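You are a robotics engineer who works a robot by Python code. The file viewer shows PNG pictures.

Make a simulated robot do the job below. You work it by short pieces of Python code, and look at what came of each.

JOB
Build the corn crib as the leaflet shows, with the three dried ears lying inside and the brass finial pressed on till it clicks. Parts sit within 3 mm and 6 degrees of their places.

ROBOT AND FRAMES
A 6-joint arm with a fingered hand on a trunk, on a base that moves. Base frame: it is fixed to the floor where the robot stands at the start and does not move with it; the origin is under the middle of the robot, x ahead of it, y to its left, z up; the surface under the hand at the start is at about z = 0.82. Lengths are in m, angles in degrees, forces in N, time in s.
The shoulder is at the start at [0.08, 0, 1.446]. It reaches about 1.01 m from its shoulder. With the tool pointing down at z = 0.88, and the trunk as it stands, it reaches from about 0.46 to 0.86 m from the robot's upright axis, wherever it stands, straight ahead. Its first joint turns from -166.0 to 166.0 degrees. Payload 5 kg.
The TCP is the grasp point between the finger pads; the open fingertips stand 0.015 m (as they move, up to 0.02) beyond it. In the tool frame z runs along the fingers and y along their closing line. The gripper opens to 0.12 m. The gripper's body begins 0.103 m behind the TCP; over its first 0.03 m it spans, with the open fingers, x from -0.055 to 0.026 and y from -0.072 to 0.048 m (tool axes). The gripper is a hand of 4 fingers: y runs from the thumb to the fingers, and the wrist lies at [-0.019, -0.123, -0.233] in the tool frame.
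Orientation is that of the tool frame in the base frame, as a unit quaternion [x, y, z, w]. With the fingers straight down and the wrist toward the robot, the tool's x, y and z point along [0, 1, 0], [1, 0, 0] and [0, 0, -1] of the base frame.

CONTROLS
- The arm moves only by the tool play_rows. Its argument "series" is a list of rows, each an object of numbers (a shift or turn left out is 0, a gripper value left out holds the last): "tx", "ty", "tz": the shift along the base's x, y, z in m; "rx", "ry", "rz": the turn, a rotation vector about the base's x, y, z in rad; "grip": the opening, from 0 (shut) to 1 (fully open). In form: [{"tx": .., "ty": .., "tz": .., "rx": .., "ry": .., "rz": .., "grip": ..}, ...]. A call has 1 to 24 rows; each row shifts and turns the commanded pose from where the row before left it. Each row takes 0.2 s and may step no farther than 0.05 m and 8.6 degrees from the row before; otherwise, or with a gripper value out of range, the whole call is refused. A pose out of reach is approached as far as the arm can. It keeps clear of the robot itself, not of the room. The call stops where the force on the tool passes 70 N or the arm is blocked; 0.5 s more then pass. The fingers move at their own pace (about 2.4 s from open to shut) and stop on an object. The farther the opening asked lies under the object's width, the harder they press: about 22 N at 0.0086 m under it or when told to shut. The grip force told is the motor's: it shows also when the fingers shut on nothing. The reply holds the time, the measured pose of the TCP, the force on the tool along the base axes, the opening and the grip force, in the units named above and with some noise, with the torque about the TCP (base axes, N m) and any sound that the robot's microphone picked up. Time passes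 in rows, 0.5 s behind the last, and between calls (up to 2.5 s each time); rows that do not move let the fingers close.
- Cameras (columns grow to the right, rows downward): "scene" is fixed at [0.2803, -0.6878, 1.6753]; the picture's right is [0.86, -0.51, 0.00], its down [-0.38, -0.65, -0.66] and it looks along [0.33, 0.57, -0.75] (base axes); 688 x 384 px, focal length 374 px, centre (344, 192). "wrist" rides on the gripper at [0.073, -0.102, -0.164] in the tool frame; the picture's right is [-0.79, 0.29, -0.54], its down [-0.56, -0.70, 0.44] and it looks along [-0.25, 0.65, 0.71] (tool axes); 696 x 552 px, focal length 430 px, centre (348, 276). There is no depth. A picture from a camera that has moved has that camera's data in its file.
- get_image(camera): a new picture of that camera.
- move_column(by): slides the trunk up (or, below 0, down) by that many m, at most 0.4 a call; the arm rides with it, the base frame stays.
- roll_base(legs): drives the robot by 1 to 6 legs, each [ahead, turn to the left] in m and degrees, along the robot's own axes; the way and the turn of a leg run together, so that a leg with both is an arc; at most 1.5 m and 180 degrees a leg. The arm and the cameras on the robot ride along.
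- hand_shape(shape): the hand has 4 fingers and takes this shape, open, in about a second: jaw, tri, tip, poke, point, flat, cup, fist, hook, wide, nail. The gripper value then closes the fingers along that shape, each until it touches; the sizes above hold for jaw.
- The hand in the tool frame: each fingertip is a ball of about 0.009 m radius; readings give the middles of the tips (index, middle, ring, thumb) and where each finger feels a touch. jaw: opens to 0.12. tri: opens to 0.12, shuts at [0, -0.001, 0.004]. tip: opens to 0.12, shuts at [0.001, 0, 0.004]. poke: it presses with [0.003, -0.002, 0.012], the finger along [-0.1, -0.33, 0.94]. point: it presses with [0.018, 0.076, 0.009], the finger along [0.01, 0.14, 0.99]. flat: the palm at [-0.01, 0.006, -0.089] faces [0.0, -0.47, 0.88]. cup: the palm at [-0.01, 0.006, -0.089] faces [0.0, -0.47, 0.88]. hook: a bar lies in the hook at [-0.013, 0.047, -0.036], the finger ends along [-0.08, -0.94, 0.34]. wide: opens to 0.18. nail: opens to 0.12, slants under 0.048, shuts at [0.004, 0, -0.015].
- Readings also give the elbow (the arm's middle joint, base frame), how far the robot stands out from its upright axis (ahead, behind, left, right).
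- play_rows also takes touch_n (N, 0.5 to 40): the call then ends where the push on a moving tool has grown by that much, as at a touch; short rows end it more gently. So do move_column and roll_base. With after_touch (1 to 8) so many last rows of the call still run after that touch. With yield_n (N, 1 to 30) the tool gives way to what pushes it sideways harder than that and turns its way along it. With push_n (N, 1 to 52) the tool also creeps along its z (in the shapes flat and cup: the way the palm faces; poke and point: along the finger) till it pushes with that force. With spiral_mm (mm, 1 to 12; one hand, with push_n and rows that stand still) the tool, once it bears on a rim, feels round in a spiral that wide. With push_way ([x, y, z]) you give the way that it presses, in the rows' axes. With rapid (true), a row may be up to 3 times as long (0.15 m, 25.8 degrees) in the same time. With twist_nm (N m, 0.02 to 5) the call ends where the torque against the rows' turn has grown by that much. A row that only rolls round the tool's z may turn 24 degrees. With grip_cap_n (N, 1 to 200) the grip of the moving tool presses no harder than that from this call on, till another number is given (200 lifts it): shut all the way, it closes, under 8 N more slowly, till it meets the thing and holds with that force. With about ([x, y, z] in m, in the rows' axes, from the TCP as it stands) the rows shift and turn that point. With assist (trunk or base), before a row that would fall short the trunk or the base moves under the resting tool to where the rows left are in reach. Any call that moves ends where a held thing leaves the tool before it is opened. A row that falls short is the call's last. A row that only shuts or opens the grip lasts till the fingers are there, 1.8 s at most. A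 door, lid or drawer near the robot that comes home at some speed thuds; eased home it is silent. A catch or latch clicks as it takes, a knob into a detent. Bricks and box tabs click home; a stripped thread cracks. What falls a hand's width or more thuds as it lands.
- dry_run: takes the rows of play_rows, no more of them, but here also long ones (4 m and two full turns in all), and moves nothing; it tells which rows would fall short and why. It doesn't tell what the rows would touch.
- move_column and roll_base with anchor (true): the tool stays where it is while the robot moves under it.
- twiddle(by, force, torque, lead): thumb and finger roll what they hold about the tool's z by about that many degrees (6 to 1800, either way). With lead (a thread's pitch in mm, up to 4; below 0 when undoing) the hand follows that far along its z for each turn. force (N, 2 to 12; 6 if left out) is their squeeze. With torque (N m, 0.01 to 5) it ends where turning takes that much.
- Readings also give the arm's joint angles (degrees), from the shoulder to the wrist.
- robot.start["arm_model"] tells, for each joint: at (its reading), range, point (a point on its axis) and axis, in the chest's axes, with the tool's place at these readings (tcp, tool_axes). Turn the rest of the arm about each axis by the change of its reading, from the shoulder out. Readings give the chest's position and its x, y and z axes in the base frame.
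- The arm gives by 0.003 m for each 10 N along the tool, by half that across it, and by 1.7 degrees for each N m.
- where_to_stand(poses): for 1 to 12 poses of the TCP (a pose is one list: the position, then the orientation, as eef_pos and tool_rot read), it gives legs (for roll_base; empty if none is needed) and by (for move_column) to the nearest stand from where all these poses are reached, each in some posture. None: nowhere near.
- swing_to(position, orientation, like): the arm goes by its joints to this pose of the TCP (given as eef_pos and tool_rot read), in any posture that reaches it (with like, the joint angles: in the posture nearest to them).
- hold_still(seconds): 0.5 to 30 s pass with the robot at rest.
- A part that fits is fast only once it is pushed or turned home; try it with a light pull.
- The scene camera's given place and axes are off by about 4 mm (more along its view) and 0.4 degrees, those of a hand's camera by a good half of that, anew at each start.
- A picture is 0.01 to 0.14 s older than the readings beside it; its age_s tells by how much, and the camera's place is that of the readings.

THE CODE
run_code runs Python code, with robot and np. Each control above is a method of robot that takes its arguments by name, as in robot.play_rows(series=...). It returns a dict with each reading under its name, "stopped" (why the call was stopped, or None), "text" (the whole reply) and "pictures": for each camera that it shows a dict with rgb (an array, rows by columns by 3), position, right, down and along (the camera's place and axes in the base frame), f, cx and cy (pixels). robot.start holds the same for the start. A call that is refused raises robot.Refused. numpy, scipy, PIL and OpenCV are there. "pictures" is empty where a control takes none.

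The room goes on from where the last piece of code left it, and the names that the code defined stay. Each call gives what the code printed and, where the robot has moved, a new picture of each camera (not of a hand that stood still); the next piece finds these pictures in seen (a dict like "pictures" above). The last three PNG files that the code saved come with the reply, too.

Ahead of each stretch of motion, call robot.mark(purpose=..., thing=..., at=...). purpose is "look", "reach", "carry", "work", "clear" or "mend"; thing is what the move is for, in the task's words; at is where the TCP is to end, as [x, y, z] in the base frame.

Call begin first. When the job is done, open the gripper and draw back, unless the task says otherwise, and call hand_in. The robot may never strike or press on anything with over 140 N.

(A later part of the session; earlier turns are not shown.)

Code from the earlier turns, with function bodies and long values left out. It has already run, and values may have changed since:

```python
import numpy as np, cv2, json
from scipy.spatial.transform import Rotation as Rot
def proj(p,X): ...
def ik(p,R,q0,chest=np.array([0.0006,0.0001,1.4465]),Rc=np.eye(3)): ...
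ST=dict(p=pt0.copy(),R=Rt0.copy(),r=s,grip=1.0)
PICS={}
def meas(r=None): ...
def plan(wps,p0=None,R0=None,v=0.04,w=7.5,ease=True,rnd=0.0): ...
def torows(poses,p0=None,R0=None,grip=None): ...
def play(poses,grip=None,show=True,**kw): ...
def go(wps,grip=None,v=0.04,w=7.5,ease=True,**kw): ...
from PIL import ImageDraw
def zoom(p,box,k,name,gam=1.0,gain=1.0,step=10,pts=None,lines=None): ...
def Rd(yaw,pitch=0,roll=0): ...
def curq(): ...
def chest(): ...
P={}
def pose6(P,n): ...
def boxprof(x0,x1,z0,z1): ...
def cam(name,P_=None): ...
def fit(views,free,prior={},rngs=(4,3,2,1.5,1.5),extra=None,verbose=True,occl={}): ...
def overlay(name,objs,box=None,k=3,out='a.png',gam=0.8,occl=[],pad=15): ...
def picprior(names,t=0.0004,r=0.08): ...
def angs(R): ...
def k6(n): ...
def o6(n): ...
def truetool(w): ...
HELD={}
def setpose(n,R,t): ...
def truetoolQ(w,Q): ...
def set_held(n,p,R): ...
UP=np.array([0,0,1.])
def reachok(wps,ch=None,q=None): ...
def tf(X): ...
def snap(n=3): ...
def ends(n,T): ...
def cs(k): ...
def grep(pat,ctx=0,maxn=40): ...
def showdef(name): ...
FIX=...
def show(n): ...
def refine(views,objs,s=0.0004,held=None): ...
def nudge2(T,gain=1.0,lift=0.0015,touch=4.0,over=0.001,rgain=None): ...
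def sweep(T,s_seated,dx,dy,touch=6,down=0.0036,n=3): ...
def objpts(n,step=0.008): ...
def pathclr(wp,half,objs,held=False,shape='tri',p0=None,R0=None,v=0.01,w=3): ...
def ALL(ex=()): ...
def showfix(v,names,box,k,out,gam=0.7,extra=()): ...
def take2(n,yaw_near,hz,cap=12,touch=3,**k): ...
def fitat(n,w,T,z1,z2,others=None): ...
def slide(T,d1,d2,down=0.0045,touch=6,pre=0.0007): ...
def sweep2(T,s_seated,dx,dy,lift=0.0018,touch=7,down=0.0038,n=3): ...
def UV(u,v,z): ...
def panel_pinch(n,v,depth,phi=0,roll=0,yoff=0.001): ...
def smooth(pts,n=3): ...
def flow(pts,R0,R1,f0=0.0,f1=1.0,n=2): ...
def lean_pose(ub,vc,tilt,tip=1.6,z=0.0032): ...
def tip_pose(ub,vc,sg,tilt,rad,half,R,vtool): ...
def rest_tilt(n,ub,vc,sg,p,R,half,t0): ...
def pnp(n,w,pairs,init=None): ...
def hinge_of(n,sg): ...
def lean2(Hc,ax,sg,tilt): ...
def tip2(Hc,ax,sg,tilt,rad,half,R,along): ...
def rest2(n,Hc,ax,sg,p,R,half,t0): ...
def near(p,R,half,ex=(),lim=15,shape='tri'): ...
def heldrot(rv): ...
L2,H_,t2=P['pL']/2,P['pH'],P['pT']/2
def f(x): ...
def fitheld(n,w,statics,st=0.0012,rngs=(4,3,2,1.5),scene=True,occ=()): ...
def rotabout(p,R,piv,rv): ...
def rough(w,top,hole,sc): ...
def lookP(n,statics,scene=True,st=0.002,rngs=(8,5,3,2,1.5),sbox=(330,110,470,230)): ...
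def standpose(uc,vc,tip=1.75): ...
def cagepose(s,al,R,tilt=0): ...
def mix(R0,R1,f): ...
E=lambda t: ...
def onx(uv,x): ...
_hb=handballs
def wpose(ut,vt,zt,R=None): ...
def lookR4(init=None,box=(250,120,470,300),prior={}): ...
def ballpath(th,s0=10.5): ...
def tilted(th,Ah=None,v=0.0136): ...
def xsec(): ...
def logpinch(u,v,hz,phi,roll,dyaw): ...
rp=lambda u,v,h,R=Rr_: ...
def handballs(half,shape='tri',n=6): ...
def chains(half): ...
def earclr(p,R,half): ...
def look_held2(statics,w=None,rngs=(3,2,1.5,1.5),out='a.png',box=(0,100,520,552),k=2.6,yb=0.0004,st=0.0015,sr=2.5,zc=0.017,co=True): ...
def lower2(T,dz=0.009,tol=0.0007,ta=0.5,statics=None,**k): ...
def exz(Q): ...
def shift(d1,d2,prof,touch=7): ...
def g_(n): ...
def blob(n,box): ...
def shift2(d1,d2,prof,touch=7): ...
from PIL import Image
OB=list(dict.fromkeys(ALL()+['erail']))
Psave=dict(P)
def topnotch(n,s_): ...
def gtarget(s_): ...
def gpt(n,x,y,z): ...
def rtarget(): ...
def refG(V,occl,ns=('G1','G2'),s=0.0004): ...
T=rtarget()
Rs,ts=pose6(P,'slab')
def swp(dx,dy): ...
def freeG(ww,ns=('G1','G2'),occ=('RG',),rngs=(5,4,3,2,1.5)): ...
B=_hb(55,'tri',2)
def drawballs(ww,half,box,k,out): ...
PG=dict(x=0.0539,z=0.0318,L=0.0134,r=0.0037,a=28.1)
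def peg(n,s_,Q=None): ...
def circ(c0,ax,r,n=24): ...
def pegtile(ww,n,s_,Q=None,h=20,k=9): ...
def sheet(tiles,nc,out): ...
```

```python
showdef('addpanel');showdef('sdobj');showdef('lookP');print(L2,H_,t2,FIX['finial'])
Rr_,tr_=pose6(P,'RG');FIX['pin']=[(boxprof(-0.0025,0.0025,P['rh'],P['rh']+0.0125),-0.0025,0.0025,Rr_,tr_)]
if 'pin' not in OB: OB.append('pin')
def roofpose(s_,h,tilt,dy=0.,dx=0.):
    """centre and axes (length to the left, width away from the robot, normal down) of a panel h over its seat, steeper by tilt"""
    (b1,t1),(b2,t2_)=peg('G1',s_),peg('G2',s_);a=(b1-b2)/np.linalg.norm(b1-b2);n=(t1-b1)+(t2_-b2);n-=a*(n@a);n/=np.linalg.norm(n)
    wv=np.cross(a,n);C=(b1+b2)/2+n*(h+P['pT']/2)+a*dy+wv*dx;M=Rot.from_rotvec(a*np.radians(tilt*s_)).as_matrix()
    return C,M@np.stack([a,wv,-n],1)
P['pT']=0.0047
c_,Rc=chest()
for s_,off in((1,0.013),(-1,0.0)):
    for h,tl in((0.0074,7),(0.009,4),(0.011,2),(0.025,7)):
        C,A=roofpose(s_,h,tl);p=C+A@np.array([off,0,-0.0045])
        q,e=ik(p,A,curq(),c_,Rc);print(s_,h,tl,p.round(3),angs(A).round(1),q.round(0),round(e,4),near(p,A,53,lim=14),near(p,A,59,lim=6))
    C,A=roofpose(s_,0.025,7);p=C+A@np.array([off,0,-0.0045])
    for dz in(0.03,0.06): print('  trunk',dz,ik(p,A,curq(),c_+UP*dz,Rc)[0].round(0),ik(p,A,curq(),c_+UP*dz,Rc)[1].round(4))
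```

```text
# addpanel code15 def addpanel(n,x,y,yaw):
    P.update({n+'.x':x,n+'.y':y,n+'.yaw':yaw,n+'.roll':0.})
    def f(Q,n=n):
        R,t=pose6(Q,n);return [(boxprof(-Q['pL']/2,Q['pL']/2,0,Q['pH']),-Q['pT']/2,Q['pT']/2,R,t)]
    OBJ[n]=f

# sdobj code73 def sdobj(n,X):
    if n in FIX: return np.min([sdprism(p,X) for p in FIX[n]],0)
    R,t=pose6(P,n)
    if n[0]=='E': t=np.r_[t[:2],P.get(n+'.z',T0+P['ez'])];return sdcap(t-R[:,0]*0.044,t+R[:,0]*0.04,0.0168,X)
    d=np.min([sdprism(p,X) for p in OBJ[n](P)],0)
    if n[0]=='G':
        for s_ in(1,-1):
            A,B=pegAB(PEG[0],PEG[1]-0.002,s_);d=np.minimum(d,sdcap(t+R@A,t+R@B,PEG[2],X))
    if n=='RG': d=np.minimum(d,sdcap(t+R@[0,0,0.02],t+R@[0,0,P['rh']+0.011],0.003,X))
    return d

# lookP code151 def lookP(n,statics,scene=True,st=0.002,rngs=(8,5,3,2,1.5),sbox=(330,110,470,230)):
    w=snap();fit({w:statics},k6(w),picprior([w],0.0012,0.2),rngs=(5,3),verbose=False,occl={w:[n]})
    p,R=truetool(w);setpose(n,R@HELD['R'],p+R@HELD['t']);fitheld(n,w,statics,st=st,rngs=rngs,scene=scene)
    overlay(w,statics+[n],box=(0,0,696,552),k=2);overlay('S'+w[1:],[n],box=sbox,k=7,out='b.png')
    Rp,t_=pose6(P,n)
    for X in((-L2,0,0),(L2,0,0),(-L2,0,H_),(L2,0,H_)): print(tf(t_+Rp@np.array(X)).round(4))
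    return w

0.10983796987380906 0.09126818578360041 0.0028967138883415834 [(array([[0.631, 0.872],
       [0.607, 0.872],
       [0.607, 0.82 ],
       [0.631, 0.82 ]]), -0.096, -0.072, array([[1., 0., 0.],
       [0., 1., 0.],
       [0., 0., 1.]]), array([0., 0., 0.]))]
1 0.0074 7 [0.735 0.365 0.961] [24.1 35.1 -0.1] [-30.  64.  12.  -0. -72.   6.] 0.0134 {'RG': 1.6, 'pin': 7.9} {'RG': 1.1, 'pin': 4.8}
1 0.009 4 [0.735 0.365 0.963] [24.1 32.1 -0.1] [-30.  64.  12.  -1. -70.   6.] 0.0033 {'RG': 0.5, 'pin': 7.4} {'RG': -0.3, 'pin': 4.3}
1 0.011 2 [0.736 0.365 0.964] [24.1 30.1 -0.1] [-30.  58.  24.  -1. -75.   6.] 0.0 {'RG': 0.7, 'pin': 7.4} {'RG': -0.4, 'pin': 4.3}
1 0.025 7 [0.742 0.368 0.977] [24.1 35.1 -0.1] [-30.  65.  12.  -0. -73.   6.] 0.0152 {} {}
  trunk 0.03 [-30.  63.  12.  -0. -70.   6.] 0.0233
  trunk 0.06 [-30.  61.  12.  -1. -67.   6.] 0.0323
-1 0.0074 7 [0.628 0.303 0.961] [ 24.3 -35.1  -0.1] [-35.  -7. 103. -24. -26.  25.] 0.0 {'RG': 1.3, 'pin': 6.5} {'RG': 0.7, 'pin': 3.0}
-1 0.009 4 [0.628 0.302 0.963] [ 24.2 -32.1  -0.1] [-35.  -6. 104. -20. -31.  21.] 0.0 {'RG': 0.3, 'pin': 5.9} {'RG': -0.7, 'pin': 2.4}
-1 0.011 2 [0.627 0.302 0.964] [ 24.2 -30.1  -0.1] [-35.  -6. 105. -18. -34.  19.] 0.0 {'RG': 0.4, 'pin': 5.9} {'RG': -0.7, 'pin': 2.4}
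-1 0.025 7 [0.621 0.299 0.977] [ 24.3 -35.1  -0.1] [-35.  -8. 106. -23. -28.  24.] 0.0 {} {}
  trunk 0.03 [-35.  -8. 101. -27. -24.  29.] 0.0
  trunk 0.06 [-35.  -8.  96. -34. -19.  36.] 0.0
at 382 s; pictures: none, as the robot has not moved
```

```python
OB.remove('pin');FIX.pop('pin')
def pframe(n):
    """centre and tool-like axes of a lying or held panel"""
    R,t=pose6(P,n);C=t+R[:,2]*P['pH']/2;a=R[:,0]*np.sign(R[:,0]@np.array([-0.3,1,0]));nd=R[:,1]*-np.sign(R[2,1]);return C,np.stack([a,np.cross(nd,a),nd],1)
poses={}
for n,off in(('P1',-0.013),('P1',0.013),('P2',0.0)):
    C,A=pframe(n);p=C+A@np.array([off,0,-0.0055]);poses[n+str(off)]=(p,A);print(n,off,tf(p).round(4),angs(A).round(1),near(p,A,59,ex=[n],lim=9))
for s_,off in((1,0.013),(-1,0.0)):
    for h in(0.0085,0.03):
        C,A=roofpose(s_,h,9);poses['roof%d_%d'%(s_,h*1000)]=(C+A@np.array([off,0,-0.0045]),A)
    print(near(*poses['roof%d_8'%s_],53,lim=30),near(*poses['roof%d_8'%s_],59,lim=30))
for k,(p,A) in poses.items():
    print(k,[ (dz,ik(p,A,curq(),c_+UP*dz,Rc)[0].round(0).astype(int).tolist(),round(ik(p,A,curq(),c_+UP*dz,Rc)[1],3)) for dz in(0,-0.07,-0.10,-0.14)])
```

```text
P1 -0.013 [0.6753 0.0805 0.8418] [ 1.5 -0.3 -0.7] {'floor': -2.1, 'table': 2.2, 'erail': 7.0}
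P1 0.013 [0.6733 0.1064 0.8414] [ 1.5 -0.3 -0.7] {'floor': -2.4, 'table': 1.9, 'rim': -1.7}
P2 0.0 [0.546  0.0807 0.8398] [-8.6  0.   1.7] {'floor': -3.8, 'table': 0.5, 'rim': 6.7, 'erail': -3.2}
{'B3': 29.6, 'B6': 16.6, 'RG': 4.3} {'B6': 21.5, 'RG': 4.2}
{'B2': 29.3, 'B1': 16.7, 'RG': 4.0} {'B1': 21.5, 'RG': 3.8}
P1-0.013 [(0, [-4, 3, 90, -2, -56, 3], np.float64(0.0)), (-0.07, [-4, 4, 101, -2, -68, 2], np.float64(0.0)), (-0.1, [-4, 5, 106, -2, -73, 2], np.float64(0.0)), (-0.14, [-4, 6, 111, -2, -80, 2], np.float64(0.0))]
P10.013 [(0, [-7, 4, 90, -5, -56, 7], np.float64(0.0)), (-0.07, [-7, 4, 101, -4, -68, 6], np.float64(0.0)), (-0.1, [-7, 5, 105, -4, -73, 6], np.float64(0.0)), (-0.14, [-7, 7, 110, -4, -80, 5], np.float64(0.0))]
P20.0 [(0, [-9, -15, 108, -11, -58, 21], np.float64(0.0)), (-0.07, [-9, -14, 119, -10, -69, 19], np.float64(0.0)), (-0.1, [-9, -13, 124, -10, -75, 18], np.float64(0.0)), (-0.14, [-9, -11, 129, -9, -82, 17], np.float64(0.0))]
roof1_8 [(0, [-30, 64, 12, 0, -73, 6], np.float64(0.02)), (-0.07, [-30, 69, 12, 0, -80, 6], np.float64(0.004)), (-0.1, [-30, 67, 21, 0, -88, 6], np.float64(0.0)), (-0.14, [-30, 65, 31, 0, -97, 6], np.float64(0.0))]
roof1_30 [(0, [-30, 65, 12, 0, -75, 6], np.float64(0.023)), (-0.07, [-30, 70, 12, 0, -82, 6], np.float64(0.007)), (-0.1, [-30, 73, 12, 0, -84, 6], np.float64(0.002)), (-0.14, [-30, 70, 24, 0, -94, 6], np.float64(0.0))]
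roof-1_8 [(0, [-35, -8, 102, -28, -23, 29], np.float64(0.0)), (-0.07, [-35, -7, 113, -19, -34, 19], np.float64(0.0)), (-0.1, [-35, -6, 117, -17, -39, 16], np.float64(0.0)), (-0.14, [-35, -4, 123, -15, -45, 14], np.float64(0.0))]
roof-1_30 [(0, [-35, -9, 106, -26, -26, 26], np.float64(0.0)), (-0.07, [-35, -8, 117, -18, -37, 18], np.float64(0.0)), (-0.1, [-35, -7, 121, -16, -42, 15], np.float64(0.0)), (-0.14, [-35, -5, 126, -15, -49, 13], np.float64(0.0))]
at 382 s; pictures: none, as the robot has not moved
```

```python
C,A=pframe('P1');gR=Rd(angs(A)[0],-0.6,angs(A)[2]);gp=np.r_[C[:2],0.8438];hv=gp+UP*0.028;p0=ST['p'].copy()
wp=flow([p0,np.r_[0.686,0.22,1.012],np.r_[0.68,0.12,0.97],np.r_[hv[0],hv[1]+0.008,0.91],hv],ST['R'],gR,0.1,0.85)
ok=reachok(wp+[(gp,gR)]);o=pathclr(wp,61,OB);o2=pathclr(wp,35,OB);print(near(gp,gR,61,lim=14))
r=robot.dry_run(series=torows(plan(wp+[(gp,gR)],v=0.02))[:24]);print(r['text'][:200])
if ok and min(v[0] for v in list(o.values())+list(o2.values()))>5:
    robot.mark(purpose='reach',thing='green roof panel',at=gp.tolist());go(wp,grip=0.87,v=0.022)
    w=snap();print(ST['r']['fingertips']);overlay(w,['P1','P2'],box=(0,0,696,552),k=2)
```

```text
ik err 0.0 qmin [-23.   3.  91.  -5. -80.   4.] qmax [ -5.  16. 107.   2. -56.   7.] end [ -5.   3.  91.  -4. -56.   5.]
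hand {'G2': (23.9, 0.33), 'P1': (21.7, 1.0), 'RG': (11.5, 0.36)}
hand {'G2': (21.8, 0.33), 'P1': (17.3, 1.0), 'RG': (10.7, 0.36)}
{'P1': 5.1, 'P2': 11.5, 'floor': -0.3, 'table': 4.0, 'rim': 11.3}
every row is in reach
fingertips at the last pose, as now bent (base frame): [[0.698, 0.069, 0.839], [0.699, 0.047, 0.839], [0.669, 0.025, 0.909], [0.656, 0.057, 0.84]]
t=386.2 p=[0.6763, 0.057, 0.8709] F=[0.4, 0.6, -0.3] T=[0.01, -0.04, 0.01] w=0.1049 gf=0.0 q=[-5.2, 3.1, 0.0, 95.4, -3.1, -61.1, 3.6] stop=None | joints allow a turn about the tool's z of: [160.0, -150.0]
W166 [0.6773 0.0576 0.8713] [ 1.94 -0.5  -0.86]
[[0.0116, 0.061, 0.0049], [-0.0107, 0.0605, 0.0053], [-0.033, -0.0093, -0.0658], [0.0005, -0.0621, 0.004]]
at 386 s; pictures: scene, wrist, a.png
```

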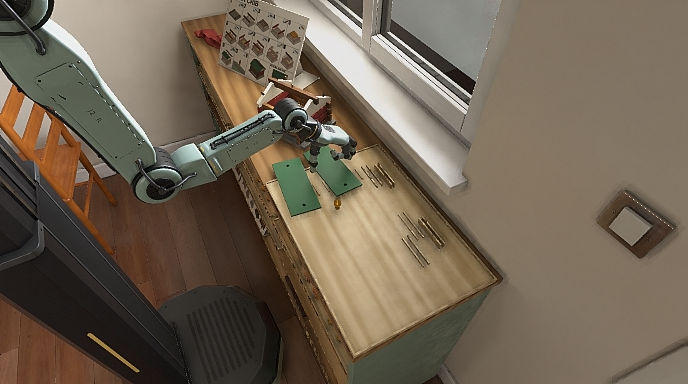

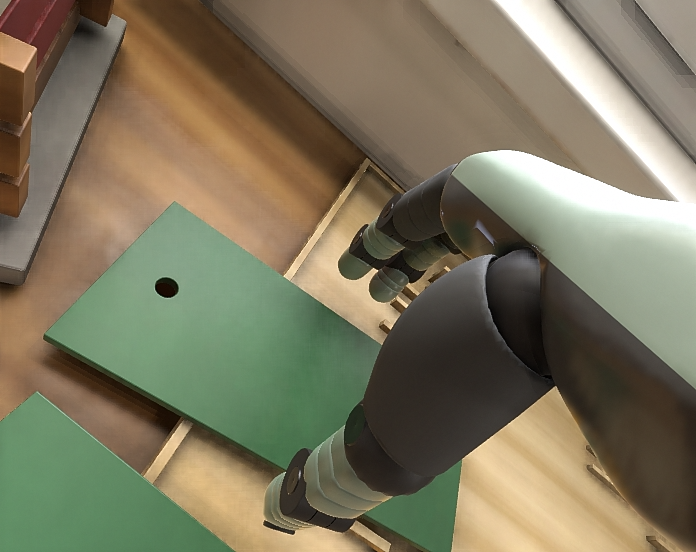

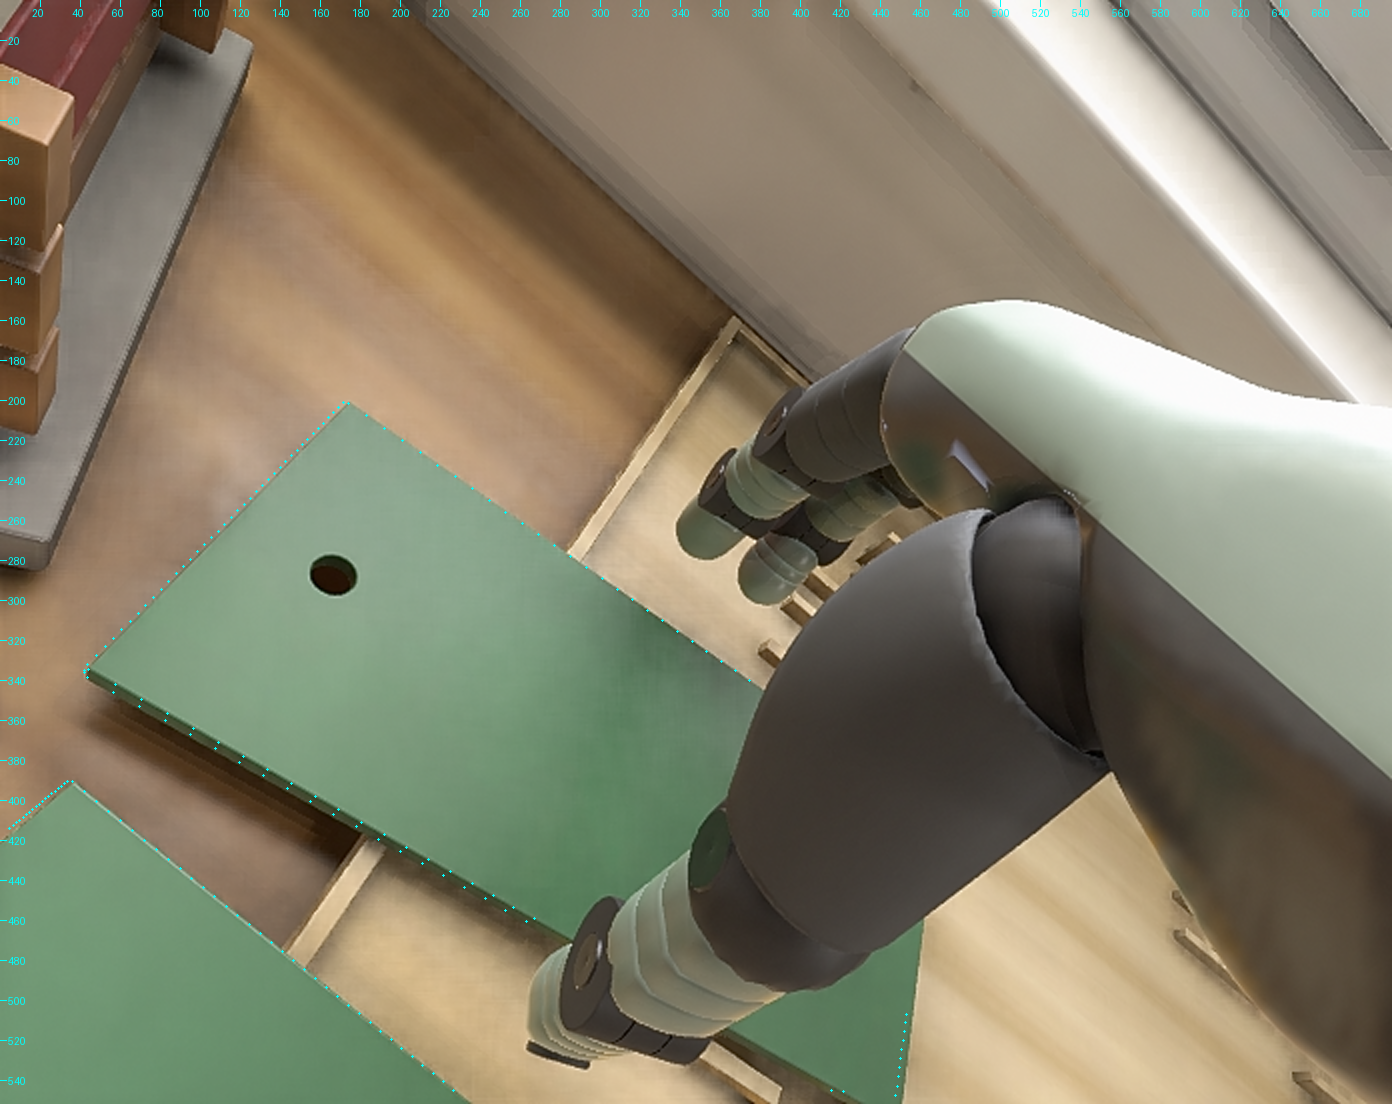

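```python
Pb=dict(P)
V={w:['P1','P2','slab','B5','B2','B1','R2'],'W142':['P1'],'W144':['P1'],'W154':['P1','slab','R2','R4','B1','B6'],'S166':['P2'],'S165':['P1','P2']}
V={k:v for k,v in V.items() if k[0]=='W'}
fr=sum([k6(v) for v in V],[])+o6('P1')+o6('P2')+['pL','pH','pT']
pr={**picprior(list(V),0.001,0.15),**{k:(P[k],0.0015 if k[-1] in 'xyz' else 0.7) for k in o6('P1')+o6('P2')},'pL':(P['pL'],0.0007),'pH':(P['pH'],0.0005),'pT':(0.0047,0.0006)}
fit(V,fr,pr,rngs=(4,3,2,1.5),occl={'W142':['G1'],'W144':[],'W154':['G2']},verbose=False)
print({k:round(P[k]*1000,2) for k in('pL','pH','pT')},[round(P[k]*(1000 if '.t' in k else 1),2) for k in k6(w)])
for n in('P1','P2'): C,A=pframe(n);print(n,tf(C).round(4),angs(A).round(2))
ST['p'],ST['R']=truetool(w);print(ST['p'])
C,A=pframe('P1');c=cam(w)
def onplane(c,u,v,C,nrm):
    d=c['along']+c['right']*(u-c['cx'])/c['f']+c['down']*(v-c['cy'])/c['f'];return c['position']+d*((C-c['position'])@nrm)/(d@nrm)
print('hole',((onplane(c,166.6,287.3,C-A[:,2]*P['pT']/2,A[:,2])-C)@A*1000).round(2))
I=overlay(w,['P1'],box=(20,180,260,440),k=4.2,out=None);D=ImageDraw.Draw(I)
for u,v in proj(c,circ(C+A@np.array([0.085,0,-P['pT']/2]),A[:,2],0.00535)): a_,b_=(u-20)*4.2,(v-180)*4.2;D.ellipse([a_-1,b_-1,a_+1,b_+1],fill=(255,255,0))
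I.save('a.png')
```

```text
{'pL': 220.29, 'pH': 91.62, 'pT': 5.99} [-1.29, 0.14, -0.02, 0.11, 0.18, 0.05]
P1 [0.6742 0.093  0.8361] [ 1.22 -0.04 -0.9 ]
P2 [0.5457 0.0803 0.8341] [-8.6   0.08  1.6 ]
[0.6773 0.0583 0.8709]
hole [85.19  0.09 -3.  ]
at 386 s; pictures: a.png
```

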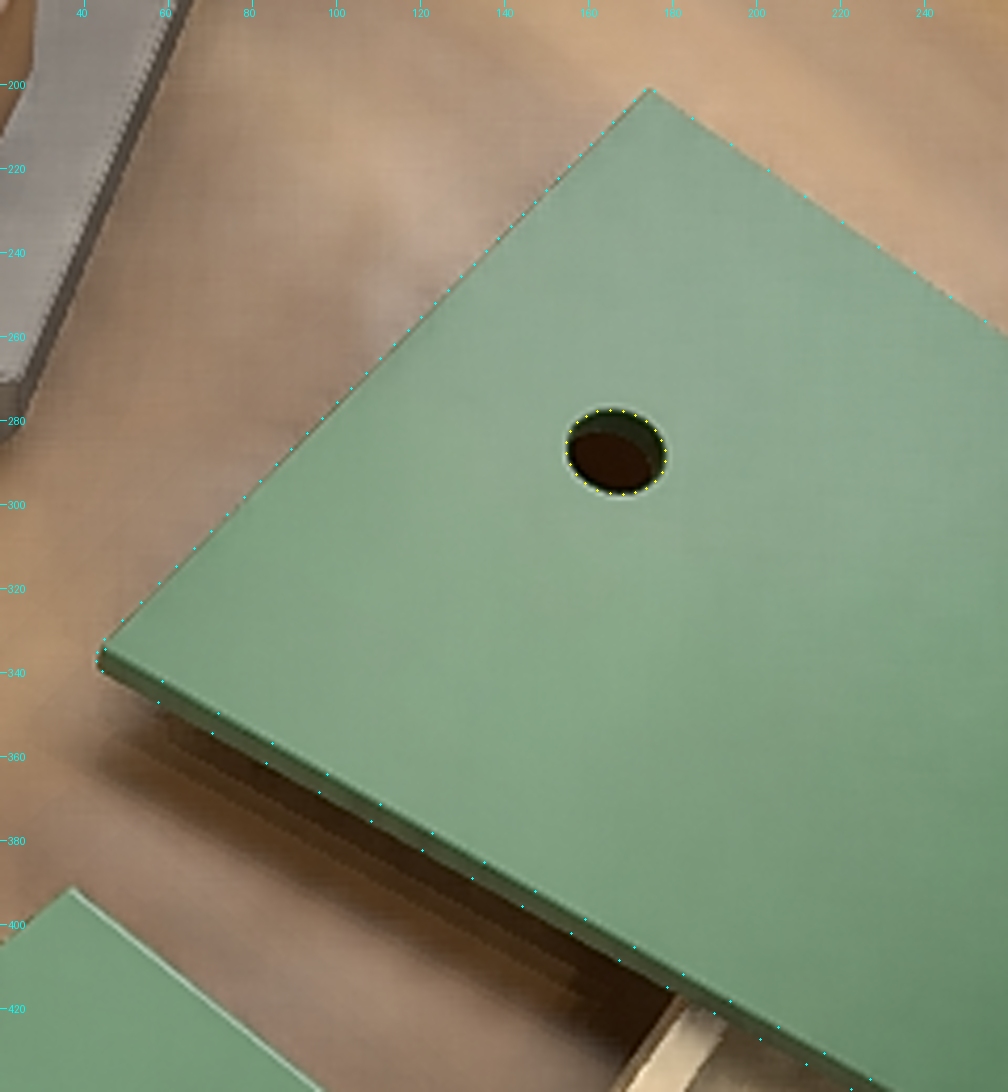

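```python
for n in('P1','P2'): P[n+'.z']+=0.0005
P['pT']=0.005;L2,H_,t2=P['pL']/2,P['pH'],P['pT']/2
C,A=pframe('P1');gR=Rd(angs(A)[0],-0.5,0.0);gp=np.r_[C[:2],0.8420]+gR[:,1]*0.0005
ps=plan([(gp+UP*0.005,gR)],v=0.005,ease=False)+[(gp+UP*z,gR) for z in(0.003,0.0015,0)]
r=play(ps,touch_n=2.0);print(np.array(r['fingertips'])@meas(r)[1].T+meas(r)[0])
```

```text
t=388.2 p=[0.6795, 0.0577, 0.8427] F=[0.7, -0.3, -0.2] T=[-0.05, -0.01, 0.02] w=0.105 gf=0.0 q=[-4.7, 3.4, 0.0, 90.3, -2.2, -56.1, 3.9] stop=None | touch: [-, [-0.0167, 0.0624, 0.0159], -, -] ; joints allow a turn about the tool's z of: [140.0, -130.0]
[[0.7402 0.0709 0.8385]
 [0.7403 0.0486 0.8381]
 [0.6703 0.0243 0.9083]
 [0.6175 0.0566 0.838 ]]
at 388 s; pictures: scene, wrist
```

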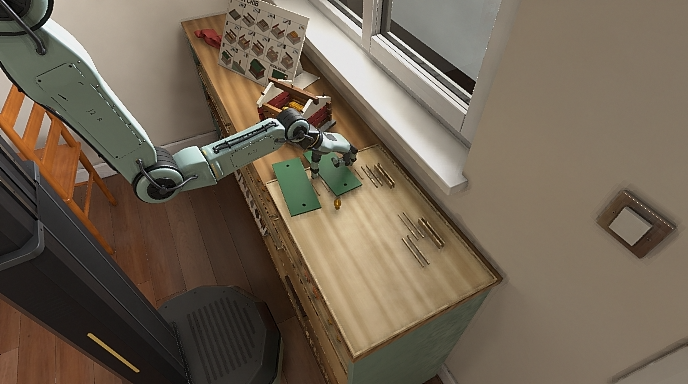

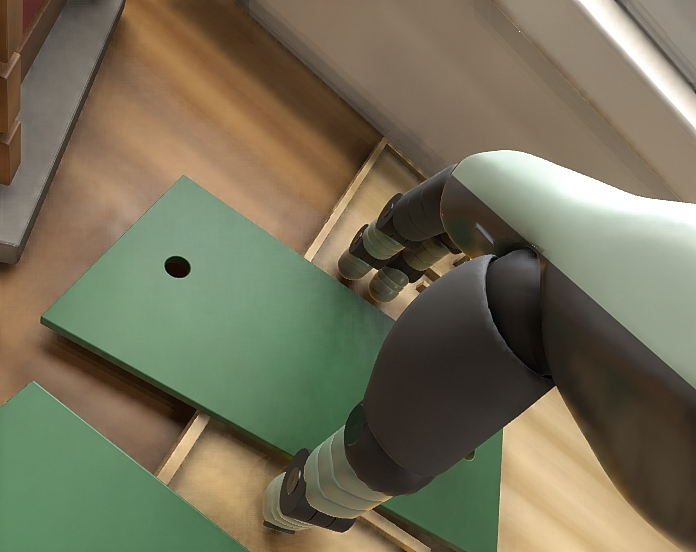

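```python
r=play([ps[-1]],grip=0.55,grip_cap_n=12)
def lookpanel(n,statics,w=None,rngs=(5,3,2,1.5),out='a.png',box=(0,100,560,552),k=2.4,st=0.0025,sr=4,reset=True):
    w=w or snap();p,R=truetool(w)
    if reset: setpose(n,R@HELD['R'],p+R@HELD['t'])
    if statics:
        fit({w:list(statics)},k6(w),picprior([w],0.001,0.15),rngs=(5,3,2),occl={w:[n]},verbose=False)
        p,R=truetool(w)
        if reset: setpose(n,R@HELD['R'],p+R@HELD['t'])
    def ex(Q):
        p,R=truetoolQ(w,Q);Ro,to=pose6(Q,n);cc=to+Ro[:,2]*Q['pH']/2;c0=HELD['t']+HELD['R'][:,2]*Q['pH']/2
        return np.r_[((cc-p)@R-c0)/st,np.degrees(Rot.from_matrix(R.T@Ro@HELD['R'].T).as_rotvec())/sr]
    fit({w:list(statics)+[n]},k6(w)+o6(n),picprior([w],0.001,0.15),rngs=rngs,extra=ex,verbose=False)
    p,R=truetool(w);ST['p'],ST['R']=p,R;Ro,to=pose6(P,n);HELD.update(n=n,R=R.T@Ro,t=(to-p)@R)
    C,A=pframe(n);HELD['C']=(C-p)@R;HELD['A']=R.T@A
    print(w,[round(P[k_]*(1000 if '.t' in k_ else 1),2) for k_ in k6(w)],'centre in hand',(HELD['C']*1000).round(2),'turn',np.degrees(Rot.from_matrix(HELD['A']).as_rotvec()).round(2))
    if out: overlay(w,list(statics)+[n],box=box,k=k,out=out)
    return w
w=snap();set_held('P1',*truetool(w));w=lookpanel('P1',['P2','slab'],w=w,reset=False);print(ST['r']['fingertips'])
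```

```text
t=389.5 p=[0.6796, 0.0578, 0.8427] F=[0.2, 0.0, -0.1] T=[0.02, 0.04, -0.01] w=0.0881 gf=12.0 q=[-4.7, 3.4, 0.0, 90.3, -2.2, -56.1, 4.0] stop=None | mean force: [0.05, 0.09, 0.49] ; touch: [[0.0112, 0.0456, 0.005], [-0.0108, 0.0458, 0.0052], -, [-0.0003, -0.046, 0.0044]] ; joints allow a turn about the tool's z of: [140.0, -130.0]
W167 [0.68   0.0579 0.8436] [ 1.43 -0.66  0.21]
in hand [  0.2746 -47.7984   6.4608] [-179.81    1.11   89.38]
W167 [0.92, -0.1, -1.89, 0.04, 0.07, 0.09] centre in hand [-0.97 -2.41  5.06] turn [ 0.14  0.08 -0.2 ]
[[0.0109, 0.0532, 0.0054], [-0.0115, 0.0528, 0.0051], [-0.0329, -0.0077, -0.0712], [-0.0007, -0.0526, 0.0039]]
at 390 s; pictures: scene, wrist, a.png
```

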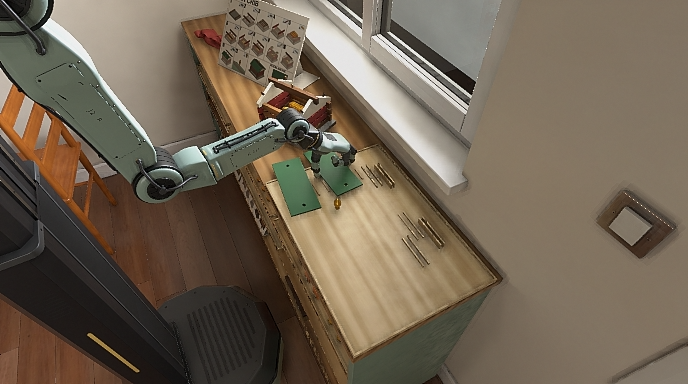

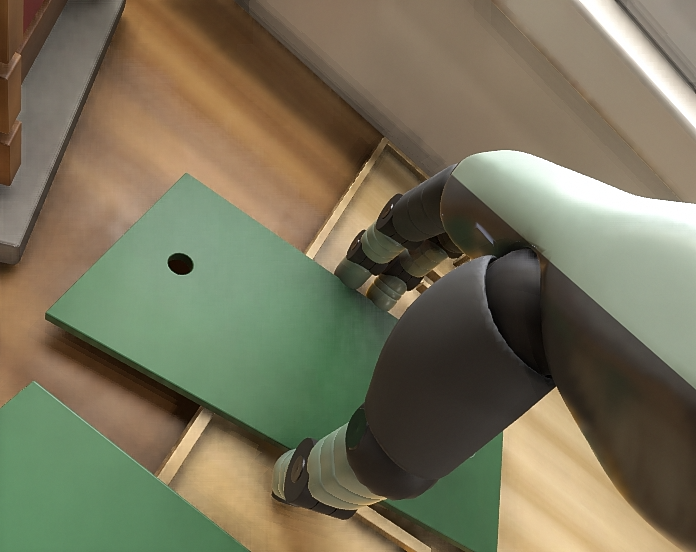

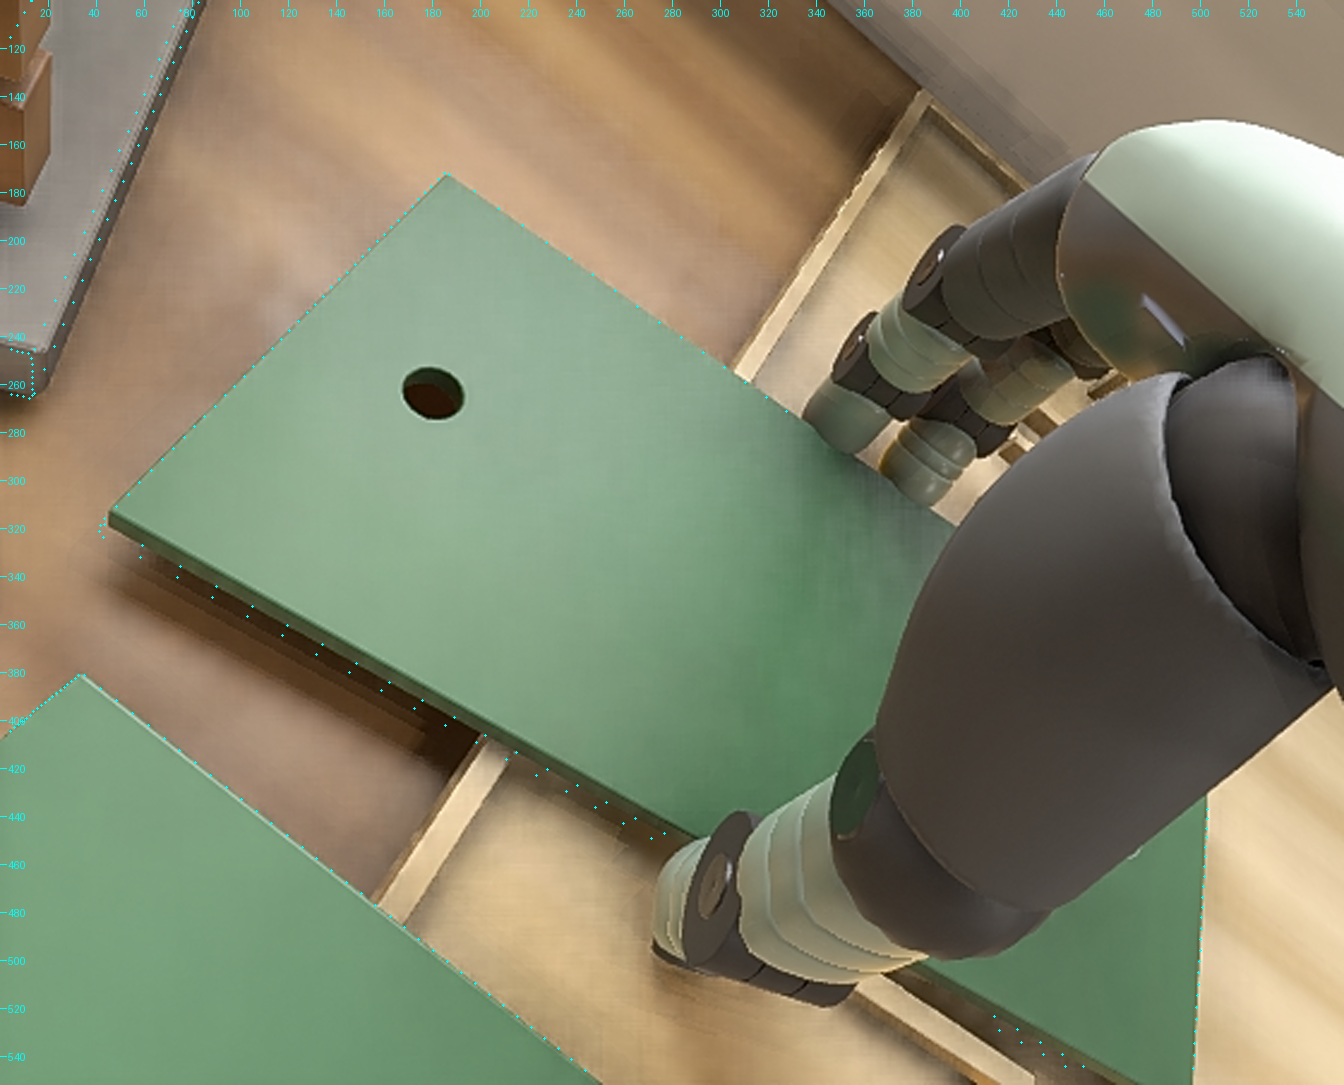

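```python
def holepx(ww,uv,h=20):
    """centre of the dark hole near uv, by an ellipse through its rim"""
    a=np.asarray(PICS[ww]['rgb'],float);g=a[...,1]-0.5*a[...,0];u0,v0=uv
    for it in range(2):
        pts=[]
        for th in np.linspace(0,2*np.pi,48,endpoint=False):
            rr=np.arange(5,h,0.25);y=scipy.ndimage.map_coordinates(a[...,1],[v0+rr*np.sin(th),u0+rr*np.cos(th)],order=1)
            out=np.median(y[-12:]);lo=y.min();i=np.where(y<lo+0.5*(out-lo))[0]
            if len(i) and out-lo>25 and i[-1]<len(rr)-8: pts.append((u0+rr[i[-1]]*np.cos(th),v0+rr[i[-1]]*np.sin(th)))
        if len(pts)<30: return None
        (u0,v0),ax,an=cv2.fitEllipse(np.array(pts,'float32'))
    return np.array([u0+0.5,v0+0.5]),ax
import scipy.ndimage
def setpanel(n,C,A):
    R0=pose6(P,n)[0];S_=np.round(pframe(n)[1].T@R0);R=A@S_;setpose(n,R,C-R[:,2]*P['pH']/2)
def pframeQ(Q,n):
    R,t=pose6(Q,n);C=t+R[:,2]*Q['pH']/2;a=R[:,0]*np.sign(R[:,0]@np.array([-0.3,1,0]));nd=R[:,1]*-np.sign(R[2,1]);return C,np.stack([a,np.cross(nd,a),nd],1)
def lookpanel(n,statics,w=None,rngs=(3,2,1.5,1.5),out='a.png',box=(0,100,560,552),k=2.4,hole=True,sr=4,first=(6,4,3)):
    w=w or snap()
    p,R=truetool(w);setpanel(n,p+R@HELD['C'],R@HELD['A'])
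    if statics: fit({w:list(statics)},k6(w),picprior([w],0.001,0.15),rngs=(5,3,2),occl={w:[n]},verbose=False)
    p,R=truetool(w);setpanel(n,p+R@HELD['C'],R@HELD['A']);C,A=pframe(n);hl=np.array([0.085,0,-P['pT']/2])
    hp=holepx(w,proj(cam(w),(C+A@hl)[None])[0]) if hole else None
    tc=ST['r'].get('touch');y0=((tc[0][1]+tc[1][1])/2+tc[3][1])/2*0.5 if tc and all(tc[i] is not None for i in(0,1,3)) else 0.
    def ex(Q):
        p,R=truetoolQ(w,Q);C,A=pframeQ(Q,n);d=(C-p)@R
        e=[(d[0]-HELD['C'][0])/0.002,(d[1]-y0)/0.0006,(d[2]-HELD['C'][2])/0.002,*(np.degrees(Rot.from_matrix(R.T@A@HELD['A'].T).as_rotvec())/sr)]
        if hp is not None: e+=list((proj(cam(w,Q),(C+A@hl)[None])[0]-hp[0])/0.15)
        return np.array(e)
    if hp is not None:   # pull the model onto the hole first
        Xh=onplane(cam(w),*hp[0],C+A@hl,A[:,2]);d=Xh-(C+A@hl);M=Rot.from_rotvec(np.cross(A[:,0],d)/0.085).as_matrix();setpanel(n,C+A[:,0]*(d@A[:,0]),M@A)
    fit({w:list(statics)+[n]},k6(w)+o6(n),picprior([w],0.001,0.15),rngs=tuple(first)+tuple(rngs),extra=ex,verbose=False)
    p,R=truetool(w);ST['p'],ST['R']=p,R;Ro,to=pose6(P,n);HELD.update(n=n,R=R.T@Ro,t=(to-p)@R)
    C,A=pframe(n);HELD['C']=(C-p)@R;HELD['A']=R.T@A
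    print(w,[round(P[k_]*(1000 if '.t' in k_ else 1),2) for k_ in k6(w)],'centre in hand',(HELD['C']*1000).round(2),'turn',np.degrees(Rot.from_matrix(HELD['A']).as_rotvec()).round(2),'hole',None if hp is None else (proj(cam(w),(C+A@hl)[None])[0]-hp[0]).round(2))
    if out: overlay(w,list(statics)+[n],box=box,k=k,out=out)
    return w
print(holepx('W166',(166,287)),proj(cam('W166'),(lambda C,A:C+A@np.array([0.085,0,-0.0025]))(*pframeQ({**P,**{k:Pb[k] for k in o6('P1')}},'P1'))[None]))
HELD['C']=np.array([-0.0005,0,0.0062]);HELD['A']=np.eye(3)
for k_ in k6(w): P[k_]=0.
w=lookpanel('P1',['P2','slab'],w=w,first=())
```

```text
(array([166.7362, 287.5922]), (19.57253646850586, 23.42717742919922)) [[166.1899 287.4595]]
W167 [0.66, 0.01, -1.31, 0.05, 0.01, 0.06] centre in hand [-0.03  0.01  6.35] turn [ 0.64 -1.04  0.19] hole [0.02 0.01]
at 390 s; pictures: a.png
```

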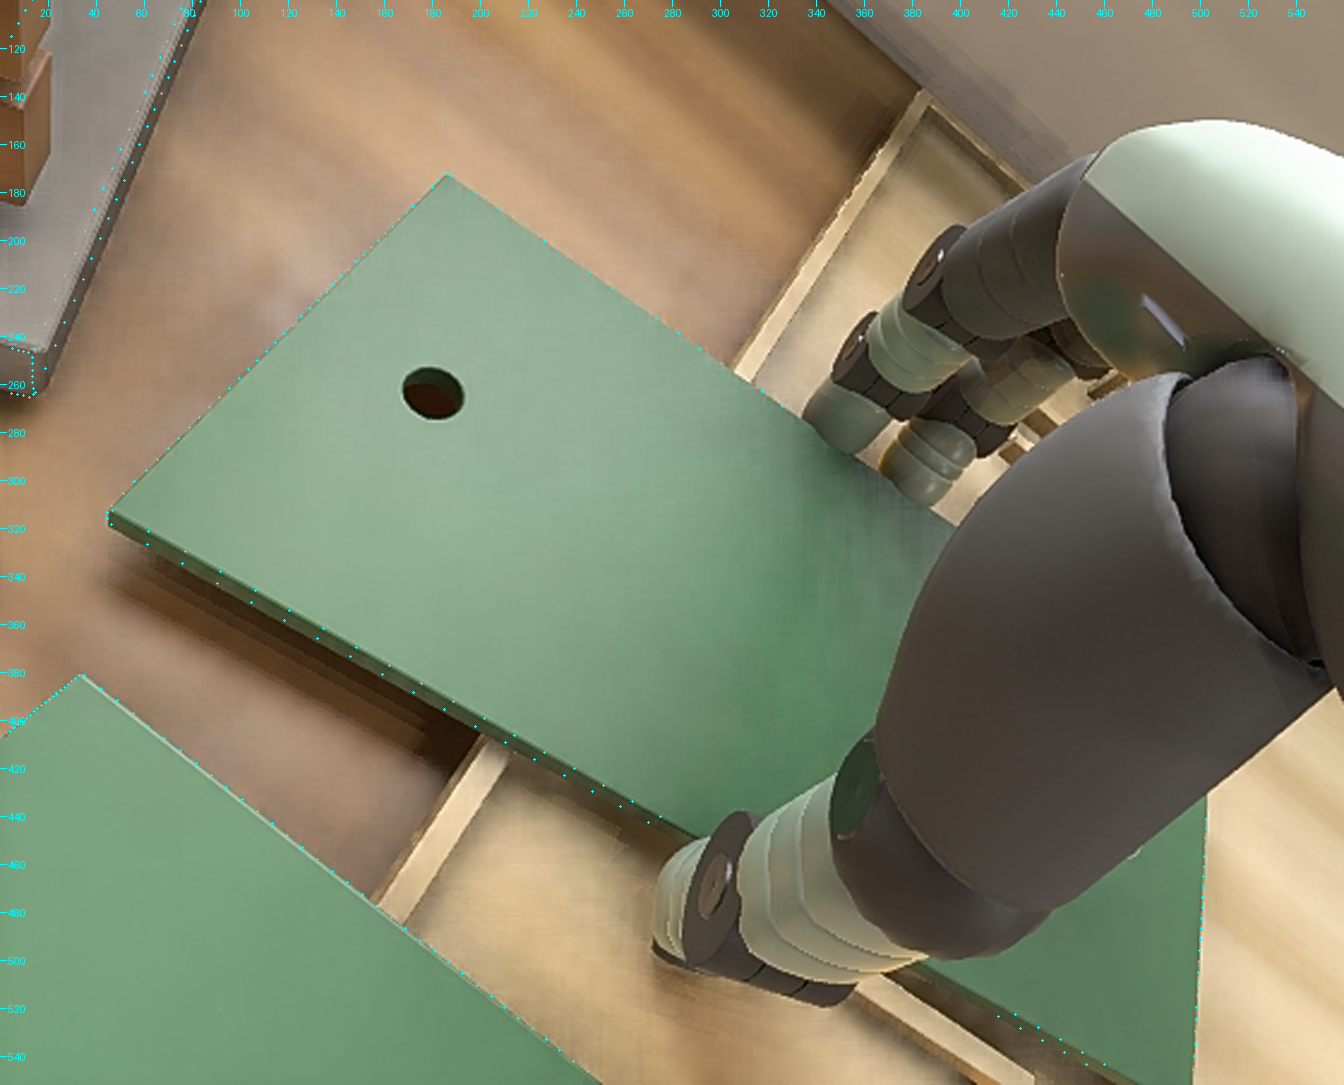

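```python
showdef('handmask');showdef('fixmask')
def greenness(ww):
    a=np.asarray(PICS[ww]['rgb'],float)+8;return (a[...,1]-a[...,0])/(a[...,1]+a[...,0])
g=greenness('W167');Image.fromarray(np.clip(128+g*500,0,255).astype('uint8')).resize((1392,1104)).save('a.png')
zoom(PICS['W167'],(150,370,290,460),9,'b.png',gam=0.7)
```

```text
# handmask code14 def handmask(tips):
    m=np.full((552,696),255,np.uint8)
    cv2.fillPoly(m,[np.array([(358,468),(345,415),(365,365),(410,300),(385,215),(448,166),(480,146),(530,148),(600,186),(696,194),(696,552),(645,552),(548,388),(420,480),(385,478)])],0)
    c=toolcam();uv=proj(c,np.array(tips))
    for i,(base,r) in enumerate([((400,225),26),((420,280),26),((440,300),24),((380,435),40)]):
        a=tuple(int(x) for x in uv[i]);cv2.line(m,a,base,0,44);cv2.line(m,((a[0]+2*base[0])//3,(a[1]+2*base[1])//3),base,0,2*r)
    if True:
        a=uv[3];cv2.line(m,(int(a[0]+14),int(a[1]+18)),(360,440),0,58)
        a=uv[0];cv2.line(m,(int(a[0]+6),int(a[1]-24)),(385,228),0,40)
    return m

# fixmask code55 def fixmask(w):
    tips=np.array(PICS[w]['tips']);a=(tips[3,1]+0.014)/(-0.0238)
    A=np.array([(305,402),(308,380),(322,368),(334,361),(368,364),(372,360),(440,434),(420,446),(400,448),(380,441),(364,429),(330,419),(312,410)],float)
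    B=np.array([(287,445),(290,425),(305,414),(320,412),(355,408),(367,398),(440,474),(425,488),(402,493),(380,489),(360,489),(325,483),(297,470)],float)
    C=A+(B-A)*a;m=np.zeros((552,696),np.uint8)
    poly=np.r_[C[:6],[(380,335),(410,295),(385,222),(448,170),(470,153),(500,149),(535,154),(600,187),(696,197),(696,552),(665,545),(620,505),(549,379)],C[6:]]
    cv2.fillPoly(m,[poly.round().astype(int)],255);cv2.circle(m,(505,400),14,255,-1);c=toolcam();uv=proj(c,tips[:2])
    b=(tips[0,1]-0.013)/0.024;dip=np.array([337,294])+b*np.array([17,-30]);pip=np.array([378,255])+b*np.array([12,-30])
    for off,tp in((np.array([0,0]),uv[0]),(np.array([33,24]),uv[1])):
        ch=[tp+[-1,1],dip+off+[5,3],pip+off,np.array([455,195])+off]
        for (u,v_),r in zip(zip(ch[:-1],ch[1:]),(38,44,46)): cv2.line(m,tuple(int(x) for x in u),tuple(int(x) for x in v_),255,r)
    m=cv2.dilate(m,np.ones((7,7),np.uint8));PICS[w]['mask']=255-m
at 390 s; pictures: a.png, b.png
```

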